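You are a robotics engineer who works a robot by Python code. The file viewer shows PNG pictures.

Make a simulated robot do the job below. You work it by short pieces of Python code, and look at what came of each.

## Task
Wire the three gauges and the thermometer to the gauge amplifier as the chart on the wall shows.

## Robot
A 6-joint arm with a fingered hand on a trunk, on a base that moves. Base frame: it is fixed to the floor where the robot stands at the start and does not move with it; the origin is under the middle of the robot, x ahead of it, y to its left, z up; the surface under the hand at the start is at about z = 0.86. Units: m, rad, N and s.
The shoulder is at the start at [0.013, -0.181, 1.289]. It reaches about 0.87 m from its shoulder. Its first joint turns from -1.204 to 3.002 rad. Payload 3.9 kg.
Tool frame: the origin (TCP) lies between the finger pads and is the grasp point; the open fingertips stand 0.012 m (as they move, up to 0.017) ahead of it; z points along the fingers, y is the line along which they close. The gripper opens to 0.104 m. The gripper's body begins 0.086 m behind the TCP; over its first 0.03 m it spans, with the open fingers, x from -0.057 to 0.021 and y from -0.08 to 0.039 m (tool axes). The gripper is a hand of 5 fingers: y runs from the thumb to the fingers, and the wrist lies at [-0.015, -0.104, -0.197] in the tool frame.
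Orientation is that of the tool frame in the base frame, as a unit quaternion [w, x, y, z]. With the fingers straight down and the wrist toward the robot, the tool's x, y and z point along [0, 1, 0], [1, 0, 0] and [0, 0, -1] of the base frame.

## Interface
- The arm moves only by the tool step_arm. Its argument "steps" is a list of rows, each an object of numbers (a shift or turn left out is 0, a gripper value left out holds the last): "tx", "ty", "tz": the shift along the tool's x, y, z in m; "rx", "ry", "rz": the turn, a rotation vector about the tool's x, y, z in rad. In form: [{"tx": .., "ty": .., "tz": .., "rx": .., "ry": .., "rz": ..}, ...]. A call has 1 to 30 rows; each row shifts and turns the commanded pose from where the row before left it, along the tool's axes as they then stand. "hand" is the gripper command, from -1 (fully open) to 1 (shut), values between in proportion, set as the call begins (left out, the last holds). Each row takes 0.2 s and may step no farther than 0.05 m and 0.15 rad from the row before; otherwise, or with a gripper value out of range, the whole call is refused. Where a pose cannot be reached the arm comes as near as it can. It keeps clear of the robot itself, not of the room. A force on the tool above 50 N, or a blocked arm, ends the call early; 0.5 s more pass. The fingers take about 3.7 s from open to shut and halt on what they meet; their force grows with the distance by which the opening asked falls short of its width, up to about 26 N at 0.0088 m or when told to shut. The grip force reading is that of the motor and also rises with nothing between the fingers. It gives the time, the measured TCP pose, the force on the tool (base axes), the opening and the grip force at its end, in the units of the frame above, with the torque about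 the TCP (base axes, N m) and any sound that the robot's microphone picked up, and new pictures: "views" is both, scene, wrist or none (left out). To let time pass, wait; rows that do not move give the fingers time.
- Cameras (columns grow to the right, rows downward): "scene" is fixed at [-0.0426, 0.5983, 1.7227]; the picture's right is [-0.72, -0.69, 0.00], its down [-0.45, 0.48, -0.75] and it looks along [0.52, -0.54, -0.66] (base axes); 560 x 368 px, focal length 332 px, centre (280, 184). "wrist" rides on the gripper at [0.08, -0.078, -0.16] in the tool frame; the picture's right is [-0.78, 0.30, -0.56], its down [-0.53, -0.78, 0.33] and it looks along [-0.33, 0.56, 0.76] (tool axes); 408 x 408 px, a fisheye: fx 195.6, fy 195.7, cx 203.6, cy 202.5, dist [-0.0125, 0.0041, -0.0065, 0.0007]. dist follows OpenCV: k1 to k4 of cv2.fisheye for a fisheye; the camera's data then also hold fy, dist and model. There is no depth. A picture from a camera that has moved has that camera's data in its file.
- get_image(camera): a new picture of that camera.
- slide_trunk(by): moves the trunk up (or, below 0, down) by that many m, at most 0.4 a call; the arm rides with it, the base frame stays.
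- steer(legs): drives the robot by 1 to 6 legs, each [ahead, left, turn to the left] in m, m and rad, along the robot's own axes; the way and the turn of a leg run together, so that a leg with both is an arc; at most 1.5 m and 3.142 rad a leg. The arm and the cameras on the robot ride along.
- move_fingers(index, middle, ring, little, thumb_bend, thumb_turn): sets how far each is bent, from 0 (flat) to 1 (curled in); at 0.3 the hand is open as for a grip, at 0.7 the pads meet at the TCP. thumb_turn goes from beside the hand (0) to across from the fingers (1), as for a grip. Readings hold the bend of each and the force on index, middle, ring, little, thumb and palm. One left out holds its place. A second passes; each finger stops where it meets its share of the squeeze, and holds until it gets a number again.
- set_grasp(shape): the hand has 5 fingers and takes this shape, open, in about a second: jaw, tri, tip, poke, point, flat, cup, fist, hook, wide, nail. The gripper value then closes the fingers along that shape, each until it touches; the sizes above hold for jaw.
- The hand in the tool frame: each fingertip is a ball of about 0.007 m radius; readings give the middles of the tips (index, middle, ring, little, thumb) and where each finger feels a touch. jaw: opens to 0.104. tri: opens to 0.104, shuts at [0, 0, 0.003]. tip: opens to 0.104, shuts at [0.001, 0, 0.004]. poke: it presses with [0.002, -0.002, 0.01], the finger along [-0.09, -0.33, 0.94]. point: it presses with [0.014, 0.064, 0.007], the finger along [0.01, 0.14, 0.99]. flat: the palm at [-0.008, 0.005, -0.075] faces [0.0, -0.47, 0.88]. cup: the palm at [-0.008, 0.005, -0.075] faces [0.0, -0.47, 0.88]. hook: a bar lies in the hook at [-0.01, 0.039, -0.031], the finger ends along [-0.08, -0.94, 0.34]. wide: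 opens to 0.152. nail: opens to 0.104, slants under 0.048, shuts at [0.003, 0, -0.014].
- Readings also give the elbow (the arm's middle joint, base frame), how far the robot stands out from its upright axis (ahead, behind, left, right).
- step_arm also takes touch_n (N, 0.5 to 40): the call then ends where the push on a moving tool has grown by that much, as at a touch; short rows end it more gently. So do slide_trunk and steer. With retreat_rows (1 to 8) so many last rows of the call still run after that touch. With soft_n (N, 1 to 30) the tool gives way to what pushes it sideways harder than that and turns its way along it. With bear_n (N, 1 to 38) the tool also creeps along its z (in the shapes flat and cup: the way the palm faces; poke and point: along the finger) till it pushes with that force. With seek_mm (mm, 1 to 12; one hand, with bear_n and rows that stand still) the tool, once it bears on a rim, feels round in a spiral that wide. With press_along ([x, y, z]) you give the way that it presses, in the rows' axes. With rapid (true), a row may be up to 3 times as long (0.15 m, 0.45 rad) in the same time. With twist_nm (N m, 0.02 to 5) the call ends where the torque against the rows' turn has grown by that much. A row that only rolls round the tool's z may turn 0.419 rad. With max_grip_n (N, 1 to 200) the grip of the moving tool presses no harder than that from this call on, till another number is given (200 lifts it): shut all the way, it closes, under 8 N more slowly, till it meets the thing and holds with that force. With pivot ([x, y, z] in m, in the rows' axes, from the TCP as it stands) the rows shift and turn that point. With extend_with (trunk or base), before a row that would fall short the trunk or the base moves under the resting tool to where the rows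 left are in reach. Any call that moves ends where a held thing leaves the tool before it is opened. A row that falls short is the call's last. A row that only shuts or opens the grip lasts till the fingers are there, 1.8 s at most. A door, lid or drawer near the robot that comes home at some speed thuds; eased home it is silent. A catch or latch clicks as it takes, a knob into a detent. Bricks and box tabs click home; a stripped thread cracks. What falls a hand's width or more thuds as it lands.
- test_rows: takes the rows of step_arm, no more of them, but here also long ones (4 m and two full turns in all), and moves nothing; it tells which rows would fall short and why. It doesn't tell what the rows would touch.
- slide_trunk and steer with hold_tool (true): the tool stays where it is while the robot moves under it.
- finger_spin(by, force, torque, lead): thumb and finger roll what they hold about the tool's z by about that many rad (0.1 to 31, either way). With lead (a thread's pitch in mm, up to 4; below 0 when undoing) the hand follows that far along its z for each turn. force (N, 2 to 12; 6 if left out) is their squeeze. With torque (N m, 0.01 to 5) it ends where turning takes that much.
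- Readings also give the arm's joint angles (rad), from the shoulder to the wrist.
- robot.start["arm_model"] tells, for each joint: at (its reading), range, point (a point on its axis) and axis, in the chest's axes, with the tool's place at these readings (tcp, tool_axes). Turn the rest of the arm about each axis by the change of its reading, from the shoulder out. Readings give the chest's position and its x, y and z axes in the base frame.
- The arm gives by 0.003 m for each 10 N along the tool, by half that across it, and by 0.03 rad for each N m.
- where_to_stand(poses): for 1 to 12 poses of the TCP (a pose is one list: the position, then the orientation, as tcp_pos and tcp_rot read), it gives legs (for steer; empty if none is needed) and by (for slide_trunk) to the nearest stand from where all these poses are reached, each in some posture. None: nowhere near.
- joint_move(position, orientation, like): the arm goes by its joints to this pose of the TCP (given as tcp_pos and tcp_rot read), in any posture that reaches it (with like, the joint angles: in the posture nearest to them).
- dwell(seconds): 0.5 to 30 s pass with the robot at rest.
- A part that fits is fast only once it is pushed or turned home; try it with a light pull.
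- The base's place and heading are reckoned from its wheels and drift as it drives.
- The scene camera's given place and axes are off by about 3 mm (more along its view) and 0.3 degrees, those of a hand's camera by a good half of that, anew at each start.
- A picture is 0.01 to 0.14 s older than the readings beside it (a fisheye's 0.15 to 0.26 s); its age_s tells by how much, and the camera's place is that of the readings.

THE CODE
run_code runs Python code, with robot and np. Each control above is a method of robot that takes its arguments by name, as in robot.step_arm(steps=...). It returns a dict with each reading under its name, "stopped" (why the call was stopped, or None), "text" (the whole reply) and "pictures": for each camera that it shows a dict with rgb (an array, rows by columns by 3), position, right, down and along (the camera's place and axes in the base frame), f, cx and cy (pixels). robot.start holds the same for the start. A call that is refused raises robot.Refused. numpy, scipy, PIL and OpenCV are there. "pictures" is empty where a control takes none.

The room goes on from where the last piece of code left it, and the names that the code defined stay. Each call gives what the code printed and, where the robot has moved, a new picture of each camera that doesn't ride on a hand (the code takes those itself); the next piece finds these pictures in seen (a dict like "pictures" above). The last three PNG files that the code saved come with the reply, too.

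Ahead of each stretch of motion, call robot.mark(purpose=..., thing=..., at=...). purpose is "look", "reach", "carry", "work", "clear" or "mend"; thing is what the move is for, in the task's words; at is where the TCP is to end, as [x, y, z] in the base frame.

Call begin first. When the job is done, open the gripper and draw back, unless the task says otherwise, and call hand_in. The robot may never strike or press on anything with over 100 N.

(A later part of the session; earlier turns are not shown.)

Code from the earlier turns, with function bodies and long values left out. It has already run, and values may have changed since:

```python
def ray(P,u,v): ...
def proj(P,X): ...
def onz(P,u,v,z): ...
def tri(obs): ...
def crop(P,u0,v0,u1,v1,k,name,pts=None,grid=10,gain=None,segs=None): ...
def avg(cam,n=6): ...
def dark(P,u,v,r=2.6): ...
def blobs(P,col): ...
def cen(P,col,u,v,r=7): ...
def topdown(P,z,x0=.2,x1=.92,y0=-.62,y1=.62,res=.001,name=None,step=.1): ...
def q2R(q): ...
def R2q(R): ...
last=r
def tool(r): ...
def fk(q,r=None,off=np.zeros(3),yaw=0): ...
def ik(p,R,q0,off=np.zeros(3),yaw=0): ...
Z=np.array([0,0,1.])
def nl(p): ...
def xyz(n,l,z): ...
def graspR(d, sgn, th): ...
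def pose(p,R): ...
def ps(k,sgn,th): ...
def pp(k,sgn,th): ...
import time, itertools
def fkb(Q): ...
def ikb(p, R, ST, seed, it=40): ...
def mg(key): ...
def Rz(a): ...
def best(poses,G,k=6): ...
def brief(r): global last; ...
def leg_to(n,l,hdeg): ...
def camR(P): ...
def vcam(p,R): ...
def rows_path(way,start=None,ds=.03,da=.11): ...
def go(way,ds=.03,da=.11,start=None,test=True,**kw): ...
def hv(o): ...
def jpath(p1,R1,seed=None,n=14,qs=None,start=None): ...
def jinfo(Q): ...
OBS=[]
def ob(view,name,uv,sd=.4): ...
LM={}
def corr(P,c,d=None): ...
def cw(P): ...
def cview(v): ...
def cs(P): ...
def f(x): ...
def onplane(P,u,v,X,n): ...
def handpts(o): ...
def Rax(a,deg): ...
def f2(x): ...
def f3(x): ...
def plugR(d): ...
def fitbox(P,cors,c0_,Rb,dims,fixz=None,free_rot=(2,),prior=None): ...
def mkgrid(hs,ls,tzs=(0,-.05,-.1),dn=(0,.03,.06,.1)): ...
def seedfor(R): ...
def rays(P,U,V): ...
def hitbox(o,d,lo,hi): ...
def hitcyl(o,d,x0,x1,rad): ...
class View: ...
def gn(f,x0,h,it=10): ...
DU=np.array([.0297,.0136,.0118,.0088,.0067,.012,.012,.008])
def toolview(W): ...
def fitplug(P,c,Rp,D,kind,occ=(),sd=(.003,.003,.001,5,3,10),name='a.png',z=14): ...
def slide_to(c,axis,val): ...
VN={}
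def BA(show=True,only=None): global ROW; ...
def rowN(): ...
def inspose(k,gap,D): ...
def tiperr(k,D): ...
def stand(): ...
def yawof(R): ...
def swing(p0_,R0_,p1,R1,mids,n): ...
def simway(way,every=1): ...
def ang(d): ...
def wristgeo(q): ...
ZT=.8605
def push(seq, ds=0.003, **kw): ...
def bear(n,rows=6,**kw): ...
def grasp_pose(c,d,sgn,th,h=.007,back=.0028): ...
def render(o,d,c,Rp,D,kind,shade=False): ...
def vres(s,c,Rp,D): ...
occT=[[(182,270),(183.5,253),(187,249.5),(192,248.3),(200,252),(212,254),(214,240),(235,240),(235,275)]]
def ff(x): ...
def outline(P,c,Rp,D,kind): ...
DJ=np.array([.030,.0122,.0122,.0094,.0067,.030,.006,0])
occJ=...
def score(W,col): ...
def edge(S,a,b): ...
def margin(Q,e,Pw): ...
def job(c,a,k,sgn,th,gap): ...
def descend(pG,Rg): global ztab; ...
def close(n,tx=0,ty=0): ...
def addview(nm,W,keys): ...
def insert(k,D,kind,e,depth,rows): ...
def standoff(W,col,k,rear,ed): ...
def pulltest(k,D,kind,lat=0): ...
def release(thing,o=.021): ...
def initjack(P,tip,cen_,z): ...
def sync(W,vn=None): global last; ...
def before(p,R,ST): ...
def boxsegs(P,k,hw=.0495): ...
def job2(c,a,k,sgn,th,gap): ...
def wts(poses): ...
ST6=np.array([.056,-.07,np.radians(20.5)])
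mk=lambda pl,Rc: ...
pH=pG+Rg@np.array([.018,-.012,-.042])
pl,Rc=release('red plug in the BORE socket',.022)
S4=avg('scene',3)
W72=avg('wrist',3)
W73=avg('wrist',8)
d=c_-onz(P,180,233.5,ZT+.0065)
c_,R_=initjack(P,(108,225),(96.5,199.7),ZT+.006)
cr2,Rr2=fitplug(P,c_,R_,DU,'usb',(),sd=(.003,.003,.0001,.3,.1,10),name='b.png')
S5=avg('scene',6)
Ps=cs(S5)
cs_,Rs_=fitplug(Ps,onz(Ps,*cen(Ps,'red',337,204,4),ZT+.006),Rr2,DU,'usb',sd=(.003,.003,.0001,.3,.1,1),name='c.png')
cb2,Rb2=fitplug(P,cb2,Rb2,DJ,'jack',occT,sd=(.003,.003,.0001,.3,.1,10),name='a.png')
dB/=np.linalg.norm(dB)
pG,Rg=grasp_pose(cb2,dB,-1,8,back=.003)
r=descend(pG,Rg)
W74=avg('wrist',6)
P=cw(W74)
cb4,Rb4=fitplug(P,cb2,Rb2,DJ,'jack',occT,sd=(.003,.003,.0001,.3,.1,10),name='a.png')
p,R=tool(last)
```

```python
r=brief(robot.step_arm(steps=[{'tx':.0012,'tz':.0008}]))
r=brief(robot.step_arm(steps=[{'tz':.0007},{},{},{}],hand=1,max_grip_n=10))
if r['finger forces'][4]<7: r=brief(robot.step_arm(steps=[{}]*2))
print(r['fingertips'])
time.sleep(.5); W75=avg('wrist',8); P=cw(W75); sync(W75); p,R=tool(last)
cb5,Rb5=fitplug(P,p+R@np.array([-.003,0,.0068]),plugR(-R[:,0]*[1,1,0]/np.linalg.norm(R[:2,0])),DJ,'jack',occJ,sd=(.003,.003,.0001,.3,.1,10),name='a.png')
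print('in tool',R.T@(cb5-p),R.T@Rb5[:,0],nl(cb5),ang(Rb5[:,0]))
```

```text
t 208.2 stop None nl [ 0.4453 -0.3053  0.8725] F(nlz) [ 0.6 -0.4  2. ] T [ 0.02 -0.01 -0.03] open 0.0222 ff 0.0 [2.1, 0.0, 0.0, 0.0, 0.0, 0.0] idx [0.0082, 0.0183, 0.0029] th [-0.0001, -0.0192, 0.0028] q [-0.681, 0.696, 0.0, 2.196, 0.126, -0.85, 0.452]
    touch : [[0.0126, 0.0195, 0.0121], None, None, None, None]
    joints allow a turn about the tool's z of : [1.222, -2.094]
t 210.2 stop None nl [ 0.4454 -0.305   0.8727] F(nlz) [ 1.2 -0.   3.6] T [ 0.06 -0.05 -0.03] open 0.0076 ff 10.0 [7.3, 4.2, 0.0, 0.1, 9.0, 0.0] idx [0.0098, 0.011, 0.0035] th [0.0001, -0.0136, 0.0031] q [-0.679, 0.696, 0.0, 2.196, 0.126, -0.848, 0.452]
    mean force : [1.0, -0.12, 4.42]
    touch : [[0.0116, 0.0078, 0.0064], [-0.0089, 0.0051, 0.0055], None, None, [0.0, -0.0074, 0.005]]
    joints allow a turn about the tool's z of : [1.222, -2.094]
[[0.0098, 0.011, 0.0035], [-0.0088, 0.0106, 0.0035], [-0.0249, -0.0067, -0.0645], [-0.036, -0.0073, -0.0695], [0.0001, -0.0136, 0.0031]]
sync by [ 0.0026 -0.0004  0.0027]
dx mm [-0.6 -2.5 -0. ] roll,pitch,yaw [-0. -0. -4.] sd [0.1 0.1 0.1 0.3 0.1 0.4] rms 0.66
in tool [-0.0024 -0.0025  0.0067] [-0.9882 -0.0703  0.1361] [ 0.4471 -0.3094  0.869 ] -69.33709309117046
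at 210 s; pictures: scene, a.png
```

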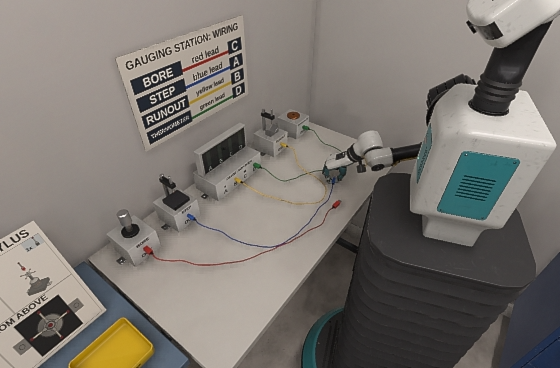

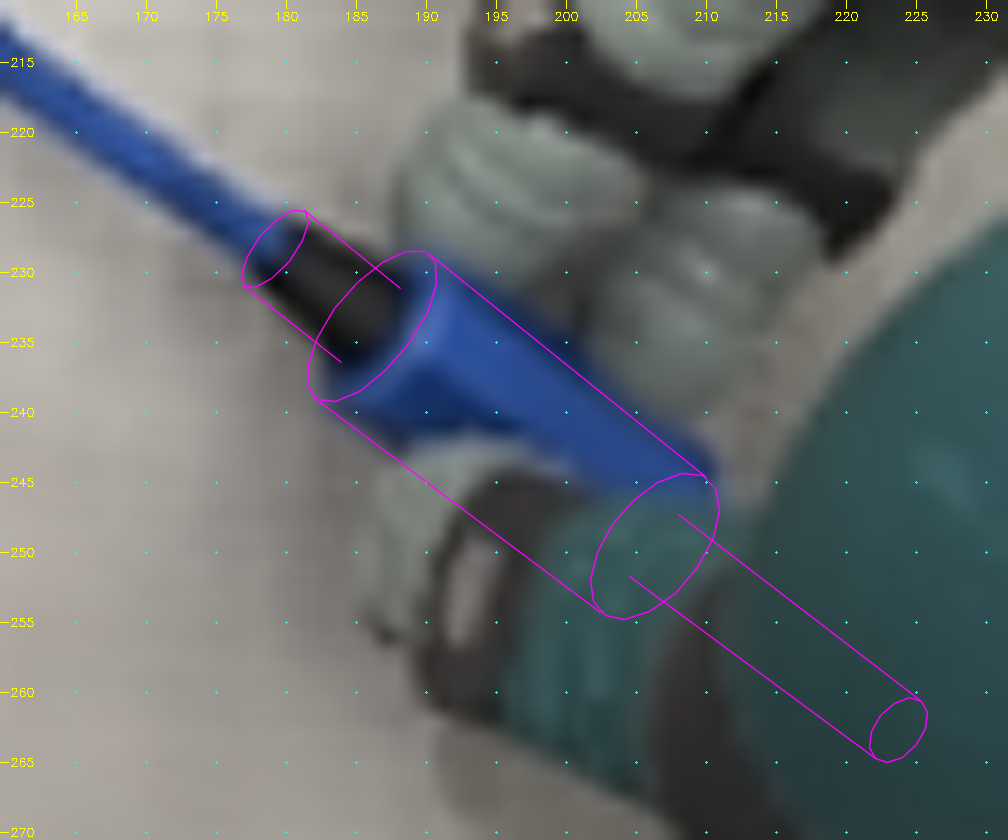

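```python
cP=np.array([-.003,-.0013,.0072]); RP=R.T@plugR(Rz(-1.5)@(-R[:,0]*[1,1,0]/np.linalg.norm(R[:2,0])))
pI,RI=inspose('A',.012,DJ)
pc,Rc=tool(last); pl=pc+xyz(.002,.002,.02)
pV=pI+xyz(-.03,-.003,.003); RV=Rz(-3)@RI
mk=lambda:[(pl,Rc,.007)]+swing(pl,Rc,pV,RV,[pl+xyz(.04,.07,.085),pV+xyz(-.07,-.04,.06)],14)
way=mk()
simway(way+[(pI,RI),(pI+rowN()*.05,RI)]); t=go(way+[(pI,RI),(pI+rowN()*.058,RI)],ds=.05,da=.15,test='only')
Pt=toolview(W75)
for w in way[-6:]+[(pI,RI)]: print([proj(Pt,w[1].T@(LM[k]-w[0])).round(0) for k in ('A','B','C','ampBL')])
```

```text
0 [ 0.45  -0.303  0.895] [-0.74  0.86  0.    2.24  0.1  -0.83  0.64] [0.] sv [-0.036] elb [ 0.1  -0.51  1.16] wr [ 0.35 -0.34  1.09] cam [ 0.34 -0.24  1.04]
1 [ 0.459 -0.287  0.912] [-0.69  0.89  0.    2.28  0.19 -0.86  0.54] [0.] sv [-0.033] elb [ 0.12 -0.52  1.16] wr [ 0.36 -0.33  1.11] cam [ 0.34 -0.24  1.06]
2 [ 0.469 -0.267  0.926] [-0.59  0.84  0.    2.31  0.3  -0.95  0.37] [0.] sv [-0.037] elb [ 0.12 -0.5   1.14] wr [ 0.37 -0.32  1.12] cam [ 0.35 -0.23  1.07]
3 [ 0.48  -0.245  0.938] [-0.46  0.74  0.    2.33  0.4  -1.07  0.18] [0.] sv [-0.046] elb [ 0.13 -0.48  1.11] wr [ 0.39 -0.3   1.14] cam [ 0.36 -0.21  1.08]
4 [ 0.492 -0.221  0.947] [-0.33  0.62  0.    2.32  0.47 -1.21 -0.01] [0.] sv [-0.055] elb [ 0.14 -0.44  1.07] wr [ 0.41 -0.28  1.14] cam [ 0.37 -0.2   1.09]
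5 [ 0.505 -0.195  0.954] [-0.2   0.49  0.    2.29  0.49 -1.34 -0.17] [0.] sv [-0.064] elb [ 0.16 -0.39  1.05] wr [ 0.42 -0.26  1.15] cam [ 0.38 -0.18  1.1 ]
6 [ 0.518 -0.169  0.958] [-0.08  0.37  0.    2.24  0.49 -1.44 -0.32] [0.] sv [-0.073] elb [ 0.18 -0.35  1.03] wr [ 0.44 -0.25  1.16] cam [ 0.39 -0.17  1.1 ]
7 [ 0.532 -0.143  0.96 ] [ 0.02  0.26  0.    2.18  0.48 -1.52 -0.45] [0.] sv [-0.082] elb [ 0.19 -0.3   1.02] wr [ 0.46 -0.22  1.16] cam [ 0.4  -0.15  1.11]
8 [ 0.547 -0.117  0.96 ] [ 0.11  0.18  0.    2.1   0.47 -1.57 -0.57] [0.] sv [-0.091] elb [ 0.21 -0.27  1.02] wr [ 0.49 -0.2   1.16] cam [ 0.42 -0.14  1.1 ]
9 [ 0.562 -0.093  0.957] [ 0.2   0.11  0.    2.    0.46 -1.6  -0.67] [0.] sv [-0.102] elb [ 0.23 -0.24  1.02] wr [ 0.51 -0.18  1.15] cam [ 0.44 -0.12  1.1 ]
10 [ 0.577 -0.07   0.953] [ 0.27  0.06  0.    1.9   0.46 -1.6  -0.77] [0.] sv [-0.113] elb [ 0.25 -0.22  1.03] wr [ 0.53 -0.16  1.15] cam [ 0.45 -0.11  1.1 ]
11 [ 0.592 -0.049  0.946] [ 0.34  0.03  0.    1.78  0.47 -1.6  -0.86] [0.] sv [-0.125] elb [ 0.26 -0.2   1.04] wr [ 0.55 -0.15  1.14] cam [ 0.47 -0.1   1.09]
12 [ 0.607 -0.031  0.938] [ 0.41  0.01  0.    1.66  0.49 -1.58 -0.95] [0.] sv [-0.136] elb [ 0.28 -0.18  1.05] wr [ 0.58 -0.13  1.14] cam [ 0.49 -0.09  1.08]
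13 [ 0.622 -0.016  0.928] [ 0.48  0.    0.    1.52  0.52 -1.56 -1.05] [0.] sv [-0.136] elb [ 0.3  -0.18  1.06] wr [ 0.6  -0.12  1.12] cam [ 0.51 -0.08  1.07]
14 [ 0.637 -0.005  0.916] [ 0.56  0.01  0.    1.37  0.56 -1.53 -1.15] [0.] sv [-0.12] elb [ 0.32 -0.17  1.07] wr [ 0.62 -0.11  1.11] cam [ 0.53 -0.08  1.06]
15 [ 0.667 -0.002  0.913] [ 0.68  0.03  0.    1.15  0.6  -1.48 -1.26] [0.] sv [-0.096] elb [ 0.35 -0.16  1.1 ] wr [ 0.66 -0.11  1.11] cam [ 0.57 -0.08  1.06]
16 [ 0.717 -0.002  0.913] [ 0.93  0.05  0.    0.69  0.64 -1.33 -1.4 ] [0.] sv [-0.044] elb [ 0.4  -0.15  1.16] wr [ 0.71 -0.11  1.11] cam [ 0.62 -0.08  1.06]
20 rows; every row is in reach
fingertips at the last pose, as now bent (base frame): [[0.714, 0.089, 0.901], [0.731, 0.09, 0.903], [0.74, 0.075, 0.973], [0.751, 0.076, 0.979], [0.726, 0.066, 0.903]]
[array([249., 201.]), array([251., 230.]), array([253., 260.]), array([231., 188.])]
[array([249., 218.]), array([250., 249.]), array([250., 281.]), array([231., 203.])]
[array([248., 234.]), array([247., 267.]), array([245., 300.]), array([231., 217.])]
[array([247., 248.]), array([244., 283.]), array([239., 319.]), array([230., 229.])]
[array([246., 260.]), array([239., 298.]), array([231., 336.]), array([229., 238.])]
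[array([244., 269.]), array([235., 309.]), array([223., 350.]), array([227., 245.])]
[array([231., 265.]), array([218., 309.]), array([202., 354.]), array([216., 240.])]
at 210 s; pictures: scene
```

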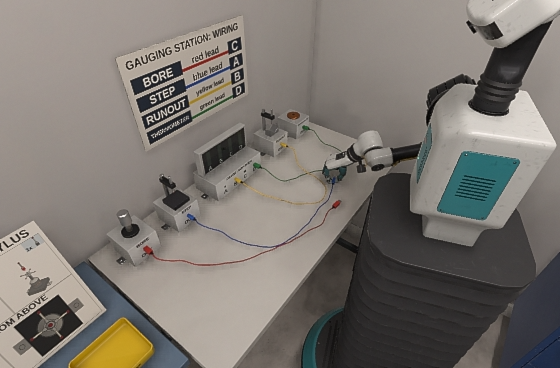

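```python
pI,RI=inspose('A',.016,DJ)
robot.mark(purpose='carry',thing='blue plug to socket A of the gauge amplifier',at=pI.tolist())
way=[(pl,Rc,.007)]+swing(pl,Rc,pI,RI,[pl+xyz(.03,.05,.07),pI+xyz(-.13,-.08,.085),pI+xyz(-.05,0,.005)],16)
t=go(way,ds=.05,da=.15,test='only'); simway(way,2)
assert 'every row' in t['text']
r=go(way,ds=.05,da=.15,test=False); print(r['fingertips'])
e=tiperr('A',DJ)
time.sleep(.8); W76=avg('wrist',8); sync(W76); e=tiperr('A',DJ); crop(W76,0,0,408,408,3,'a.png')
Pt=toolview(W76); crop(W76,165,210,240,275,12,'b.png',gain=(0,200),grid=5,segs=outline(Pt,cP,RP,DJ,'jack'))
S6=avg('scene',10); p,R=tool(last); crop(S6,205,170,265,215,16,'c.png',grid=5,segs=outline(cs(S6),p+R@cP,R@RP,DJ,'jack'),pts=[proj(cs(S6),LM['A'])])
```

```text
19 rows; every row is in reach
fingertips at the last pose, as now bent (base frame): [[0.652, 0.082, 0.901], [0.67, 0.083, 0.903], [0.679, 0.069, 0.973], [0.689, 0.069, 0.979], [0.664, 0.059, 0.903]]
0 [ 0.45  -0.303  0.895] [-0.74  0.86  0.    2.24  0.1  -0.83  0.64] [0.] sv [-0.036] elb [ 0.1  -0.51  1.16] wr [ 0.35 -0.34  1.09] cam [ 0.34 -0.24  1.04]
2 [ 0.467 -0.269  0.926] [-0.61  0.85  0.    2.32  0.29 -0.94  0.4 ] [0.] sv [-0.036] elb [ 0.12 -0.5   1.14] wr [ 0.37 -0.32  1.12] cam [ 0.35 -0.23  1.07]
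4 [ 0.489 -0.22   0.948] [-0.33  0.59  0.    2.33  0.43 -1.22  0.01] [0.] sv [-0.054] elb [ 0.14 -0.43  1.07] wr [ 0.4  -0.28  1.14] cam [ 0.36 -0.2   1.09]
6 [ 0.514 -0.167  0.958] [-0.08  0.32  0.    2.26  0.43 -1.46 -0.31] [0.] sv [-0.072] elb [ 0.17 -0.33  1.02] wr [ 0.44 -0.24  1.16] cam [ 0.39 -0.16  1.1 ]
8 [ 0.543 -0.114  0.958] [ 0.1   0.13  0.    2.11  0.4  -1.57 -0.55] [0.] sv [-0.092] elb [ 0.2  -0.25  1.01] wr [ 0.48 -0.2   1.16] cam [ 0.42 -0.13  1.1 ]
10 [ 0.574 -0.068  0.949] [ 0.25  0.03  0.    1.91  0.4  -1.58 -0.73] [0.] sv [-0.113] elb [ 0.24 -0.21  1.02] wr [ 0.52 -0.16  1.15] cam [ 0.45 -0.1   1.09]
12 [ 0.605 -0.032  0.935] [ 0.39 -0.01  0.    1.68  0.44 -1.55 -0.89] [0.] sv [-0.134] elb [ 0.27 -0.18  1.04] wr [ 0.57 -0.13  1.13] cam [ 0.49 -0.08  1.08]
14 [ 0.636 -0.01   0.921] [ 0.52 -0.    0.    1.43  0.51 -1.51 -1.06] [0.] sv [-0.129] elb [ 0.31 -0.17  1.06] wr [ 0.61 -0.11  1.12] cam [ 0.53 -0.08  1.07]
16 [ 0.663 -0.002  0.913] [ 0.66  0.03  0.    1.18  0.59 -1.49 -1.25] [0.] sv [-0.098] elb [ 0.35 -0.16  1.09] wr [ 0.65 -0.11  1.11] cam [ 0.56 -0.08  1.06]
t 214.4 stop None nl [ 0.6667 -0.0027  0.9064] F(nlz) [ 1.1 -0.   0.8] T [ 0.02 -0.03  0.  ] open 0.0072 ff 10.6 [4.2, 4.0, 0.0, 0.1, 8.1, 0.1] idx [0.0098, 0.011, 0.0035] th [0.0001, -0.0136, 0.0031] q [0.668, 0.014, 0.0, 1.143, 0.583, -1.475, -1.25]
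    touch : [[0.0084, 0.007, 0.0046], [-0.009, 0.0049, 0.0051], None, None, [-0.0004, -0.0078, 0.0051]]
    joints allow a turn about the tool's z of : [1.047, -0.524]
[[0.0098, 0.011, 0.0035], [-0.0088, 0.0106, 0.0035], [-0.0246, -0.0052, -0.0664], [-0.0368, -0.0054, -0.0716], [0.0001, -0.0136, 0.0031]]
tip in socket frame mm [-12.7  -0.6  -6.9] angles [-0.2  0.5 -0.2]
sync by [0.0003 0.0006 0.0011]
tip in socket frame mm [-12.4  -0.   -5.9] angles [-0.2  0.6 -0.2]
at 214 s; pictures: scene, a.png, b.png, c.png
```

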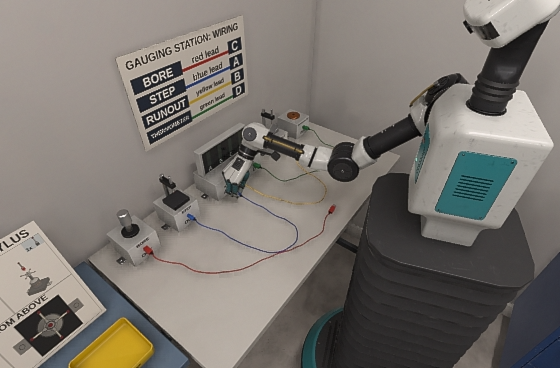

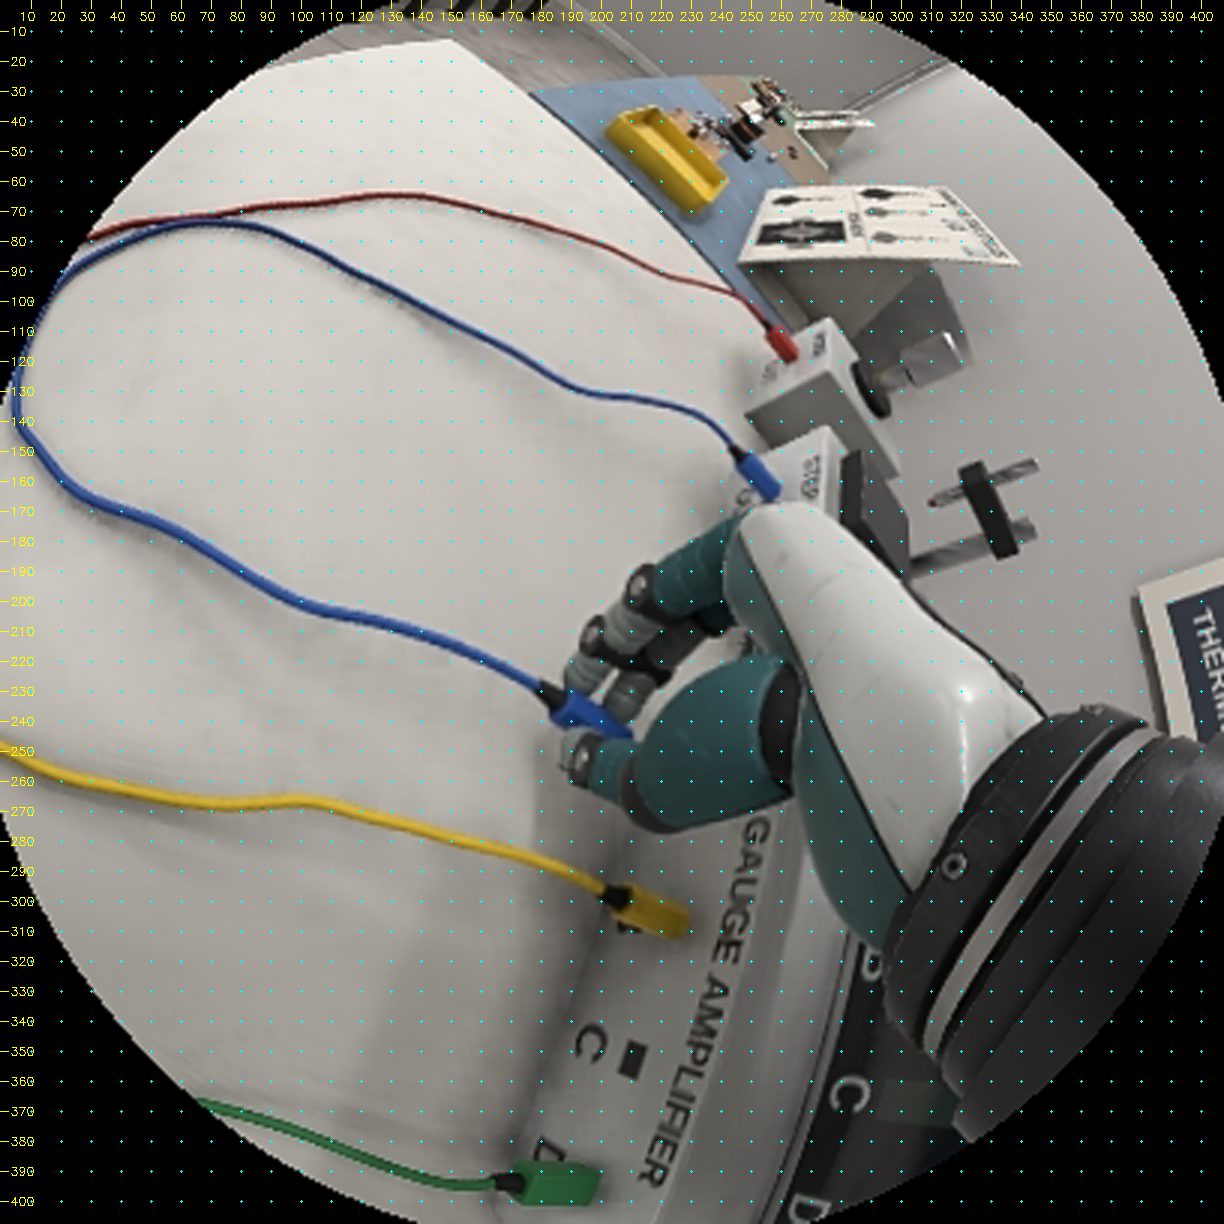

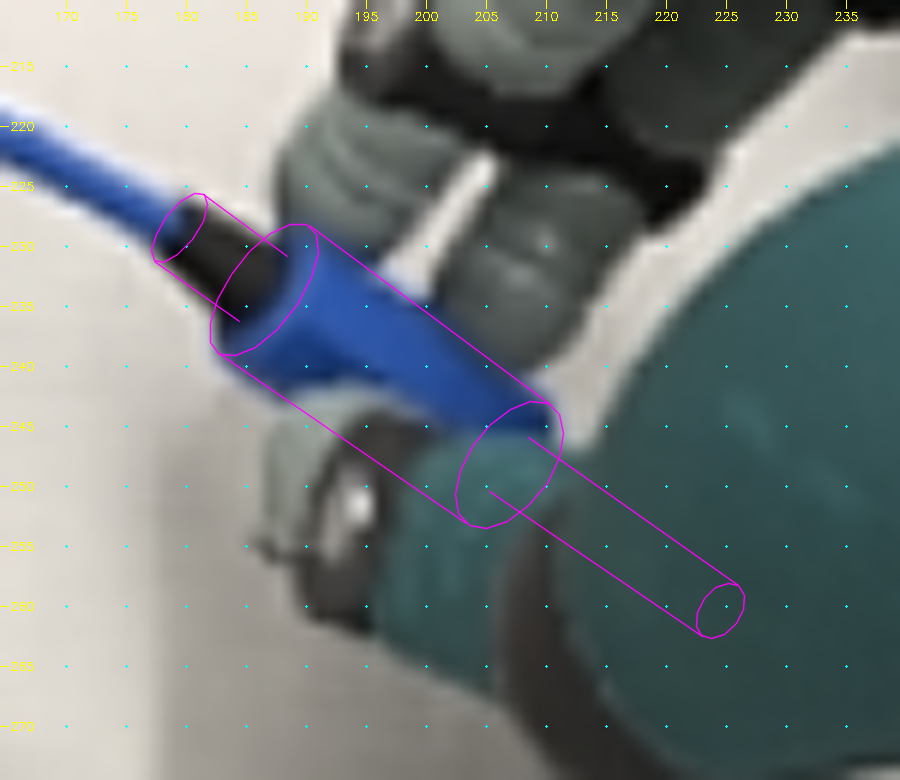

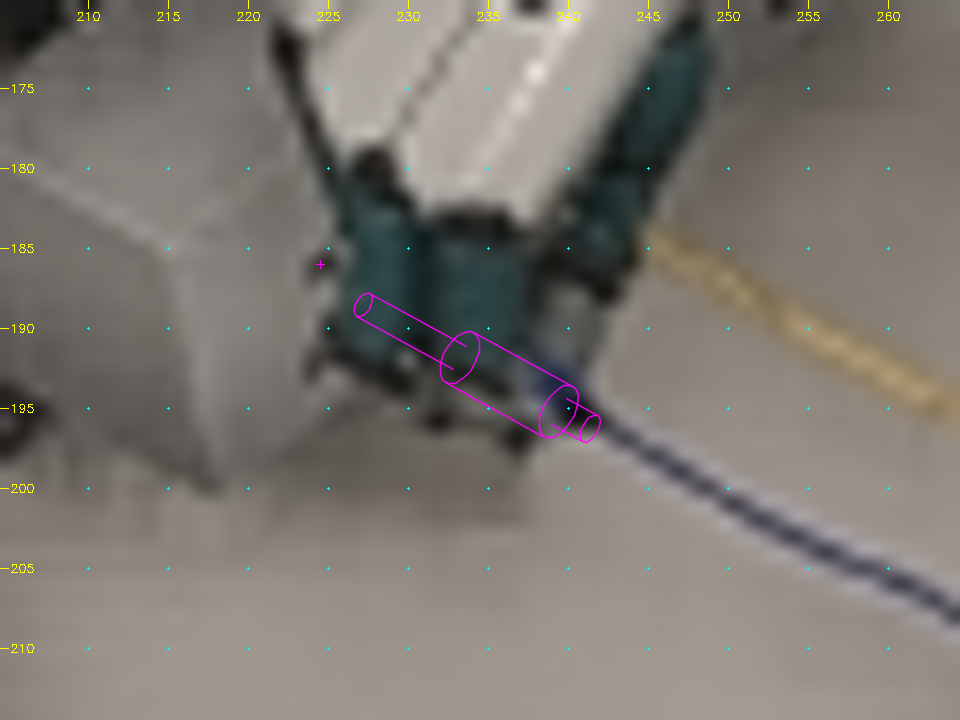

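```python
addview('W76',W76,[('C',(210.5,353))])
P=cw(W76); F=plugR(rowN())
cy,Ry=fitplug(P,onplane(P,218.5,304.5,LM['B']-rowN()*.015,rowN()),F,DJ,'jack',(),sd=(.0001,.003,.003,.3,.3,.3),name='a.png'); print('B plug vs model',F.T@(cy-(LM['B']-rowN()*.015)))
print('C vs model',F.T@(onplane(P,*OBS[-1][2],LM['C'],rowN())-LM['C']))
for k,kind,D,uv in [('STEP','jack',DJ,(253,158.5)),('BORE','usb',DU,(260,114))]:
    c_,_=fitplug(P,onz(P,*uv,LM[k][2]),F,D,kind,(),sd=(.003,.003,.0001,.3,.3,.3),name='b.png' if k=='STEP' else 'c.png'); print(k,F.T@(c_-(LM[k]-rowN()*.015)),proj(P,c_+rowN()*.015),proj(P,LM[k]))
    ob('W76',k,proj(P,c_+rowN()*.015),.5)
ob('W76','B',proj(P,cy+rowN()*.015),.5)
BA(only=['A','B','C']); print(VN['W76'])
sync(W76,VN['W76']); e=tiperr('A',DJ)
```

```text
W76 C [210.43 352.79] vs [206.09 355.26]
dx mm [ 0.1  0.7 -4.1] roll,pitch,yaw [-0.   5.9  1.1] sd [0.1 0.1 0.1 0.3 0.2 0.2] rms 0.77
B plug vs model [0.0001 0.0028 0.0038]
C vs model [-0.      0.0044  0.0045]
dx mm [-2.1 -2.3 -0. ] roll,pitch,yaw [-0.  -0.2  0.3] sd [0.1 0.2 0.1 0.3 0.2 0.3] rms 0.69
STEP [-0.0003 -0.     -0.    ] [257.2194 164.6005] [257.3321 164.69  ]
dx mm [ 0.7  0.1 -0. ] roll,pitch,yaw [ 0.   0.6 -0.2] sd [0.2 0.3 0.1 0.3 0.3 0.3] rms 0.71
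BORE [-0.0028  0.0006 -0.    ] [263.962  118.9785] [264.6512 119.9734]
W0 {'thBL': (-0.8, 1.5)}
W7 {'RUN': (-0.0, -0.5), 'D': (-0.0, 0.9)}
W10 {'runBL': (-1.3, 1.7)}
W12 {'thTR': (0.1, -1.3)}
W16 {'thTL': (1.9, -1.3)}
W28 {'runBR': (-1.9, -2.1)}
W33 {'stpTR': (-0.6, 1.6)}
mount [ 0.0013  0.0007 -0.0018 -0.0015  0.0033 -0.0003] [0.0004 0.0004 0.0005 0.0011 0.0009 0.0009] row 0.95 [0.731  0.9062] table z 0.8636
A [0.7313 0.     0.9062] [0.7 0.6 0.6]
B [ 0.7321 -0.0551  0.9062] [0.7 0.6 0.6]
C [ 0.7329 -0.1099  0.9064] [0.7 0.5 0.6]
[-0.0003  0.0001 -0.0003 -0.0002  0.0002  0.0007]
sync by [-0.0002 -0.0004  0.    ]
tip in socket frame mm [-15.6  -3.3  -6. ] angles [-0.2  0.6 -0.9]
at 214 s; pictures: a.png, b.png, c.png
```

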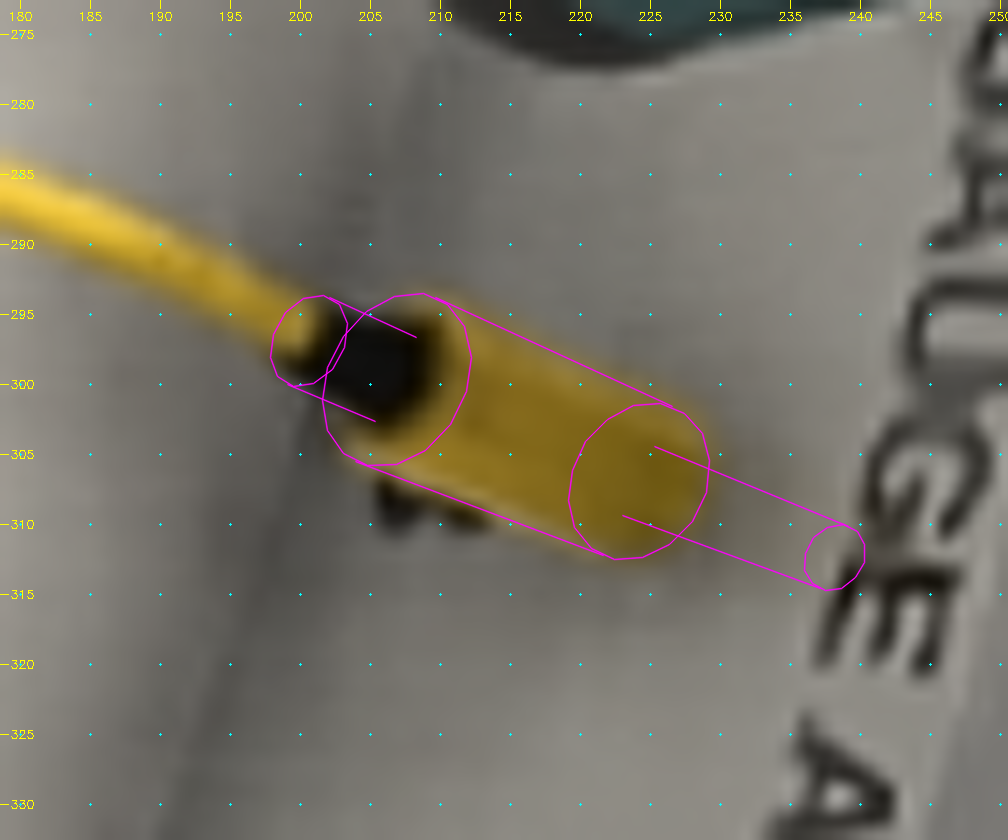

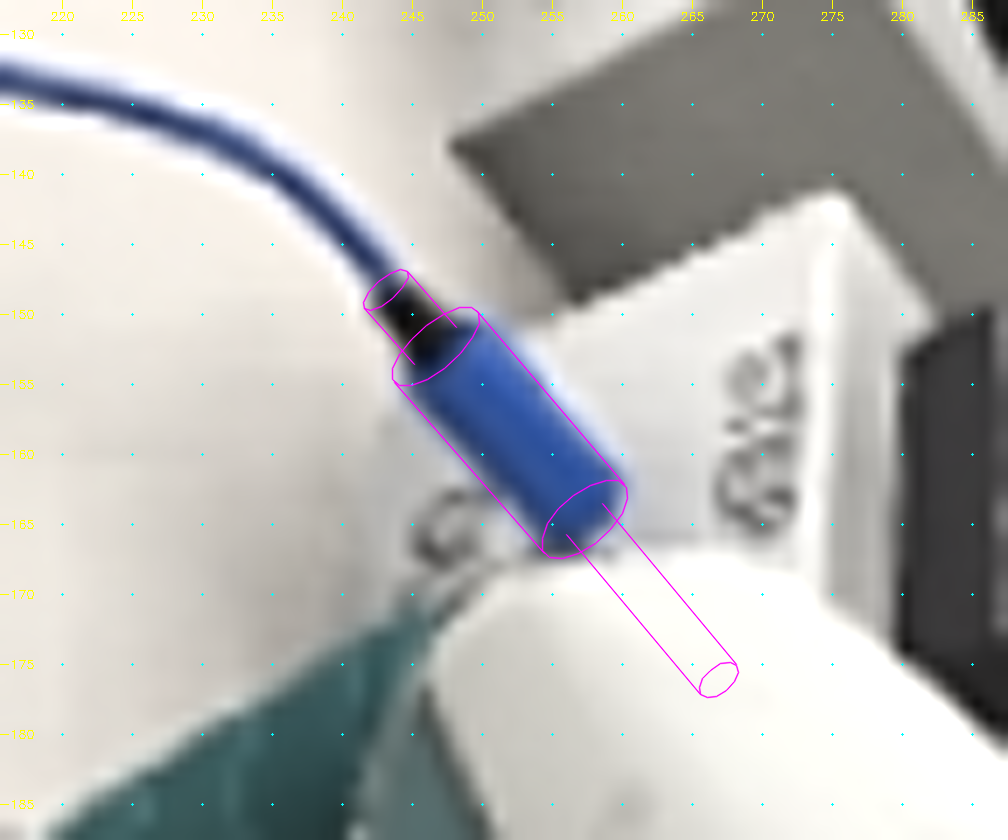

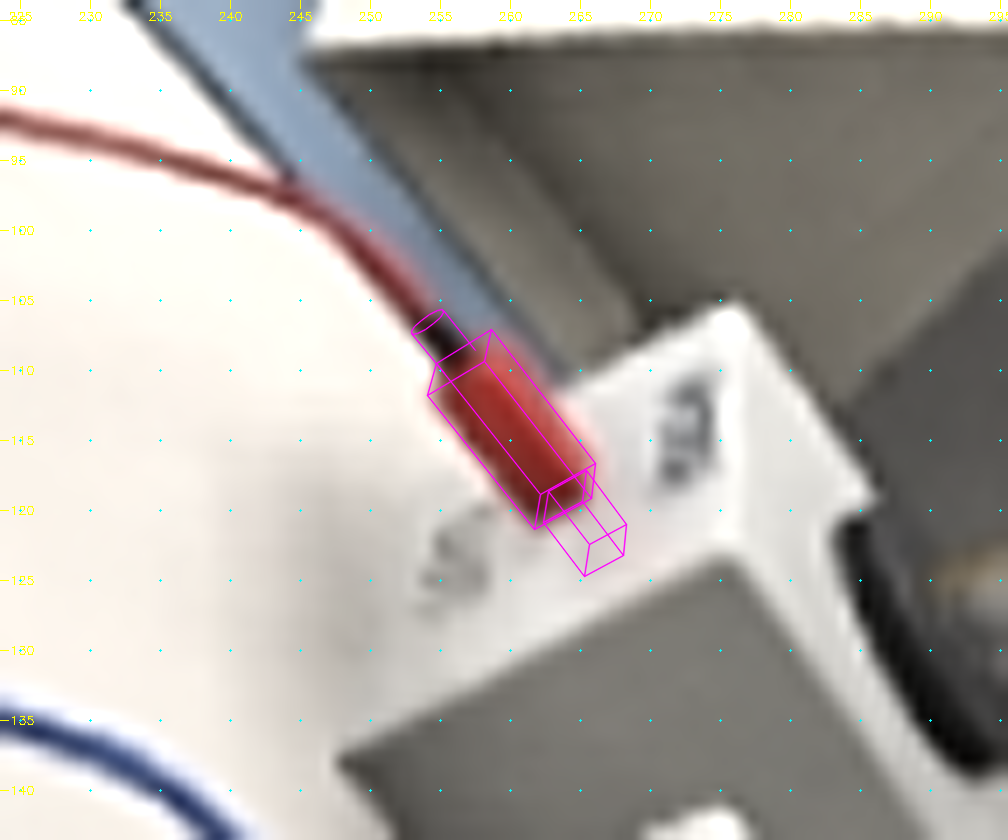

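```python
W77=avg('wrist',16); Pt=toolview(W77)
c_,R_=fitplug(Pt,cP,RP,DJ,'jack',occJ,sd=(.003,.003,.0001,.3,.1,10),name='a.png'); print(c_,R_[:,0],cP,RP[:,0])
crop(W77,172,220,216,252,24,'b.png',gain=(0,200),grid=5)
print(occJ)
```

```text
dx mm [-0.8 -0.2 -0. ] roll,pitch,yaw [ 0.  -0.1  0.1] sd [0.1 0.1 0.1 0.3 0.1 0.2] rms 0.99
[-0.0022 -0.0015  0.0071] [-0.9903 -0.0257  0.1363] [-0.003  -0.0013  0.0072] [-0.9902 -0.0268  0.1373]
[[(185, 262), (186, 248), (189, 244), (194, 242.3), (199, 243), (203, 245), (210, 245.5), (213, 246), (217, 236), (230, 222), (240, 270), (183, 270)]]
at 214 s; pictures: a.png, b.png
```

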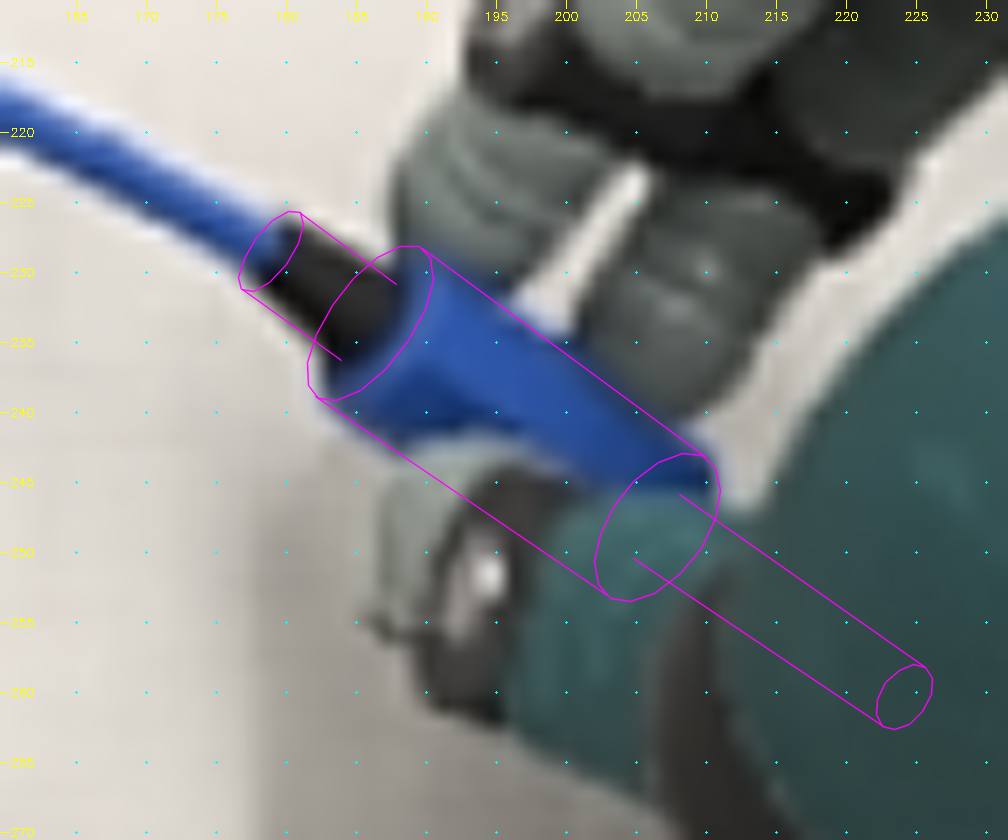

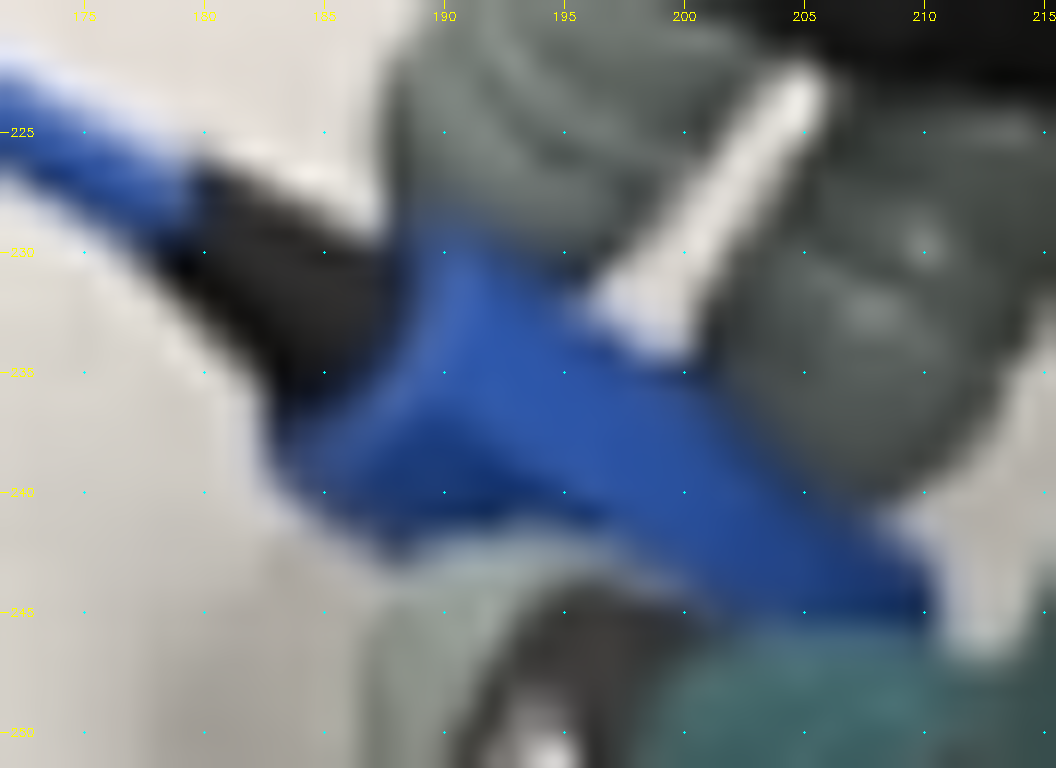

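```python
cP=np.array([-.0024,-.0014,.0068]); RP=R_
robot.mark(purpose='work',thing='blue plug into socket A of the gauge amplifier',at=inspose('A',-.03,DJ)[0].tolist())
pI,RI=inspose('A',.006,DJ)
r=go([(pI+.0005*Z,RI,.006)],test=False); e=tiperr('A',DJ)
time.sleep(.7); W78=avg('wrist',8); addview('W78',W78,['C'])
def plugobs(nm,W,ks=('B','STEP','BORE')):
    P=cw(W); F=plugR(rowN())
    for k in ks:
        kind,D=('jack',DJ) if k in('A','B','STEP','RUN') else ('usb',DU)
        c_,_=fitplug(P,LM[k]-rowN()*.015,F,D,kind,(),sd=(.003,.003,.0001,.3,.3,.3),name='b.png'); print(k,F.T@(c_-(LM[k]-rowN()*.015))); ob(nm,k,proj(P,c_+rowN()*.015),.5)
plugobs('W78',W78,('B','BORE'))
BA(only=['A']); print(VN['W78']); sync(W78,VN['W78']); e=tiperr('A',DJ)
```

```text
t 215.2 stop None nl [ 0.676  -0.0003  0.914 ] F(nlz) [-0.5 -0.8 -0.6] T [ 0.01  0.02 -0.04] open 0.0072 ff 9.8 [4.2, 3.9, 0.0, 0.0, 8.2, 0.0] idx [0.0098, 0.011, 0.0035] th [0.0001, -0.0136, 0.0031] q [0.705, 0.017, 0.0, 1.091, 0.592, -1.461, -1.278]
    touch : [[0.009, 0.0063, 0.0049], [-0.0092, 0.0046, 0.0054], None, None, [0.0002, -0.0088, 0.0051]]
    joints allow a turn about the tool's z of : [1.047, -0.524]
tip in socket frame mm [-6.9 -0.8  1.5] angles [ 0.2 -0.1 -0.2]
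W78 C [196.61 353.95] vs [196.99 352.21]
dx mm [ 1.4 -0.7 -0. ] roll,pitch,yaw [ 0.   0.7 -0. ] sd [0.1 0.1 0.1 0.3 0.2 0.2] rms 0.8
B [ 0.0014 -0.0007 -0.    ]
dx mm [5.8 6.7 0.2] roll,pitch,yaw [ 0.1  0.7 -0.3] sd [0.1 0.3 0.1 0.3 0.3 0.3] rms 0.73
BORE [0.0058 0.0067 0.0002]
W0 {'thBL': (-0.8, 1.5)}
W7 {'RUN': (-0.0, -0.5), 'D': (-0.0, 0.8)}
W10 {'runBL': (-1.3, 1.7)}
W12 {'thTR': (0.1, -1.3)}
W16 {'thTL': (1.9, -1.2)}
W28 {'runBR': (-1.9, -2.0)}
W33 {'stpTR': (-0.6, 1.6)}
W78 {'BORE': (-1.2, 0.1)}
mount [ 0.0014  0.0007 -0.0016 -0.0016  0.0033 -0.    ] [0.0004 0.0004 0.0005 0.0011 0.0009 0.0009] row 0.78 [0.7312 0.9062] table z 0.8636
A [ 0.7315 -0.0007  0.9062] [0.6 0.5 0.6]
[-0.0001 -0.0003  0.0006  0.0006 -0.0005 -0.0004]
sync by [ 0.0009  0.0008 -0.0001]
tip in socket frame mm [-6.2  0.8  1.5] angles [ 0.  -0.2  0.1]
at 215 s; pictures: scene, t.png, b.png
```

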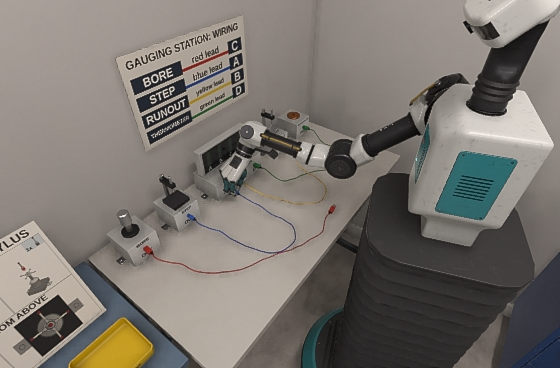

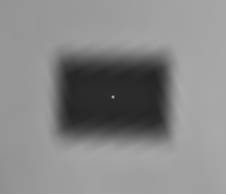

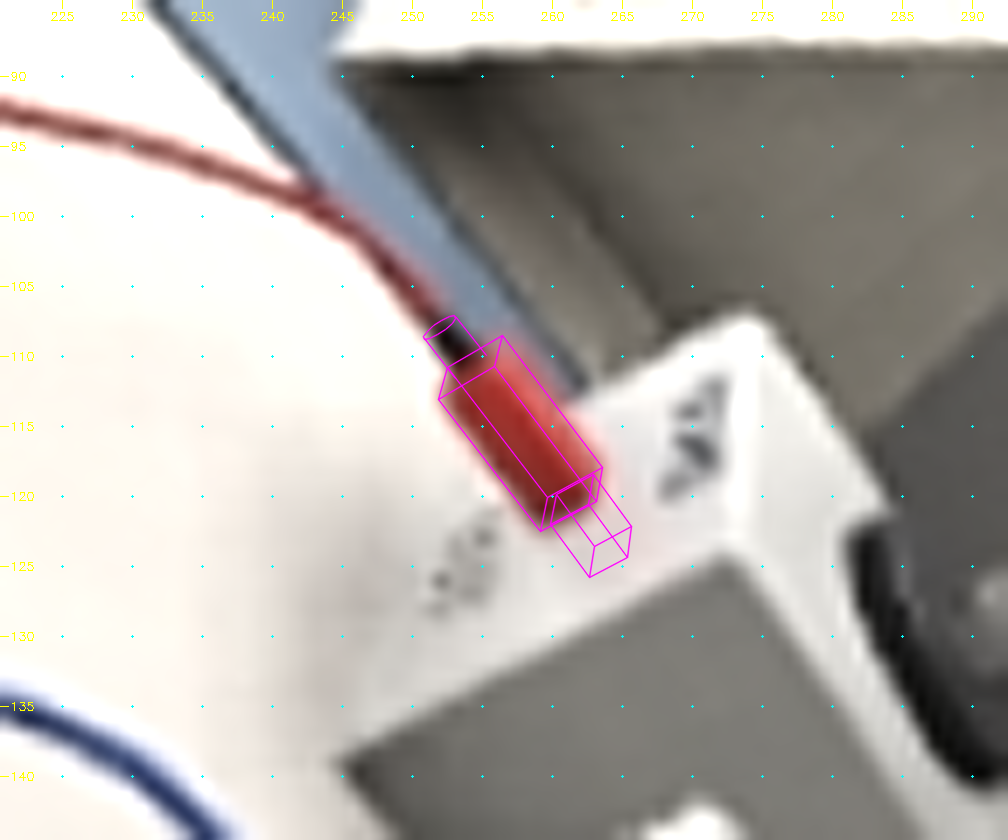

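```python
r=push([(.003,-.0005,-.0011),(.019,-.0005,-.0011)],ds=.003,touch_n=5); e=tiperr('A',DJ); print(r['fingertips'])
time.sleep(.5); W79=avg('wrist',6); P=cw(W79); sync(W79); e=tiperr('A',DJ)
crop(W79,165,210,240,275,12,'a.png',gain=(0,200),grid=5,segs=outline(toolview(W79),cP,RP,DJ,'jack'))
```

```text
t 217.3 stop None nl [ 0.6928 -0.0004  0.9103] F(nlz) [-4.4 -0.1  0.8] T [0.02 0.05 0.01] open 0.0072 ff 9.6 [4.5, 4.5, 0.0, 0.0, 8.4, 0.0] idx [0.0098, 0.011, 0.0035] th [0.0013, -0.0135, 0.0037] q [0.785, 0.03, 0.0, 0.941, 0.611, -1.41, -1.323]
    touch : [[0.0084, 0.0062, 0.0065], [-0.009, 0.005, 0.0053], None, None, [0.0007, -0.0078, 0.0054]]
    joints allow a turn about the tool's z of : [1.396, -0.349]
tip in socket frame mm [ 9.7 -0.3 -2.1] angles [ 0.3 -0.2  0.3]
[[0.0098, 0.011, 0.0035], [-0.0088, 0.0106, 0.0035], [-0.0246, -0.0052, -0.0664], [-0.0368, -0.0054, -0.0716], [0.0013, -0.0135, 0.0037]]
sync by [0.0023 0.0005 0.0009]
tip in socket frame mm [12.   0.2 -1.3] angles [ 0.2 -0.2  0.3]
at 217 s; pictures: scene, a.png
```

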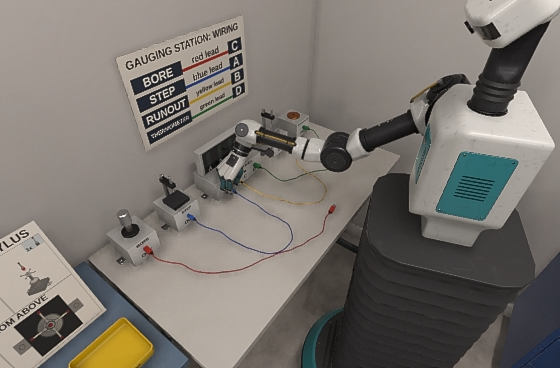

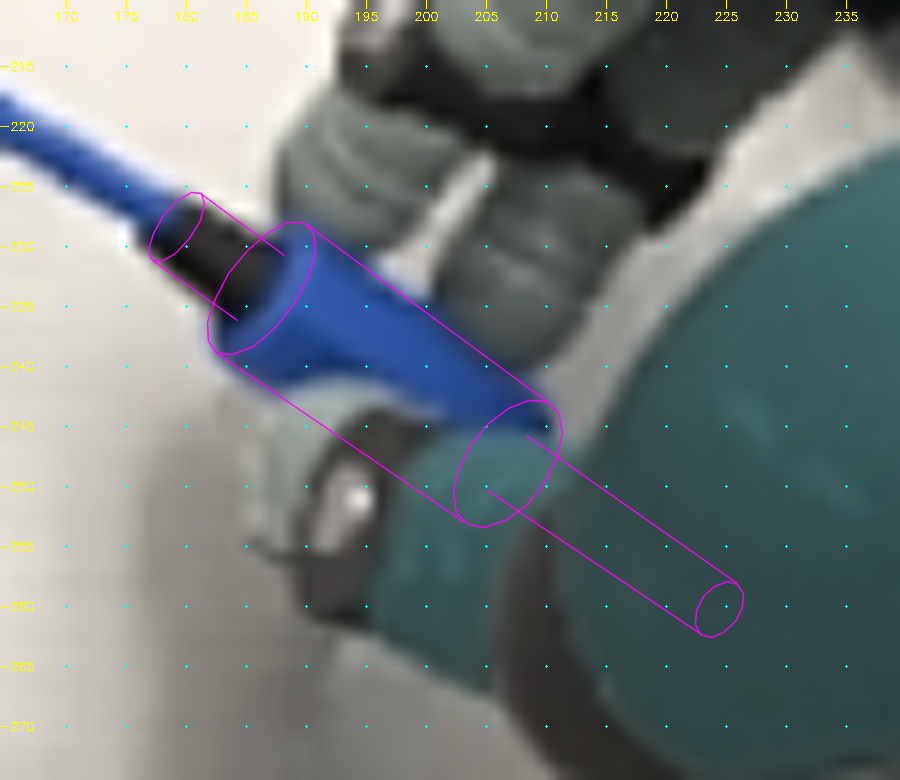

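```python
p,R=tool(last)
r=brief(robot.step_arm(steps=[{'ty':-.0007,'tz':-.0005}]*3+[{}]*15,bear_n=19,press_along=(R.T@rowN()).tolist(),max_grip_n=16,hand=1))
e=tiperr('A',DJ); print(r['fingertips'])
time.sleep(.4); W80=avg('wrist',4); P=cw(W80)
crop(W80,165,205,245,270,12,'a.png',gain=(0,200),grid=5,segs=outline(P,LM['A']-rowN()*.015,plugR(rowN()),DJ,'jack'))
if 'snap' in r['text']:
    r,W81=pulltest('A',DJ,'jack'); e=tiperr('A',DJ)
```

```text
t 221.1 stop None nl [ 0.7156 -0.0004  0.9177] F(nlz) [-19.5  -1.2  13.2] T [ 0.02  0.06 -0.04] open 0.006 ff 5.5 [5.4, 16.9, 0.1, 0.0, 6.6, 0.0] idx [0.0085, 0.0084, 0.0034] th [0.0017, -0.0039, 0.0008] q [0.963, 0.049, 0.0, 0.623, 0.646, -1.316, -1.419]
    mean force : [-12.21, -1.08, 8.52]
    touch : [[0.0091, 0.0052, 0.0066], [-0.0127, 0.0022, 0.0071], None, None, [0.0006, -0.0025, 0.0072]]
    joints allow a turn about the tool's z of : [2.618, 0.0]
tip in socket frame mm [32.4 -0.5  5. ] angles [0.4 0.1 0.3]
[[0.0085, 0.0084, 0.0034], [-0.0088, 0.0042, 0.0006], [-0.0248, -0.007, -0.0615], [-0.0369, -0.0076, -0.0659], [0.0017, -0.0039, 0.0008]]
at 221 s; pictures: scene, a.png
```

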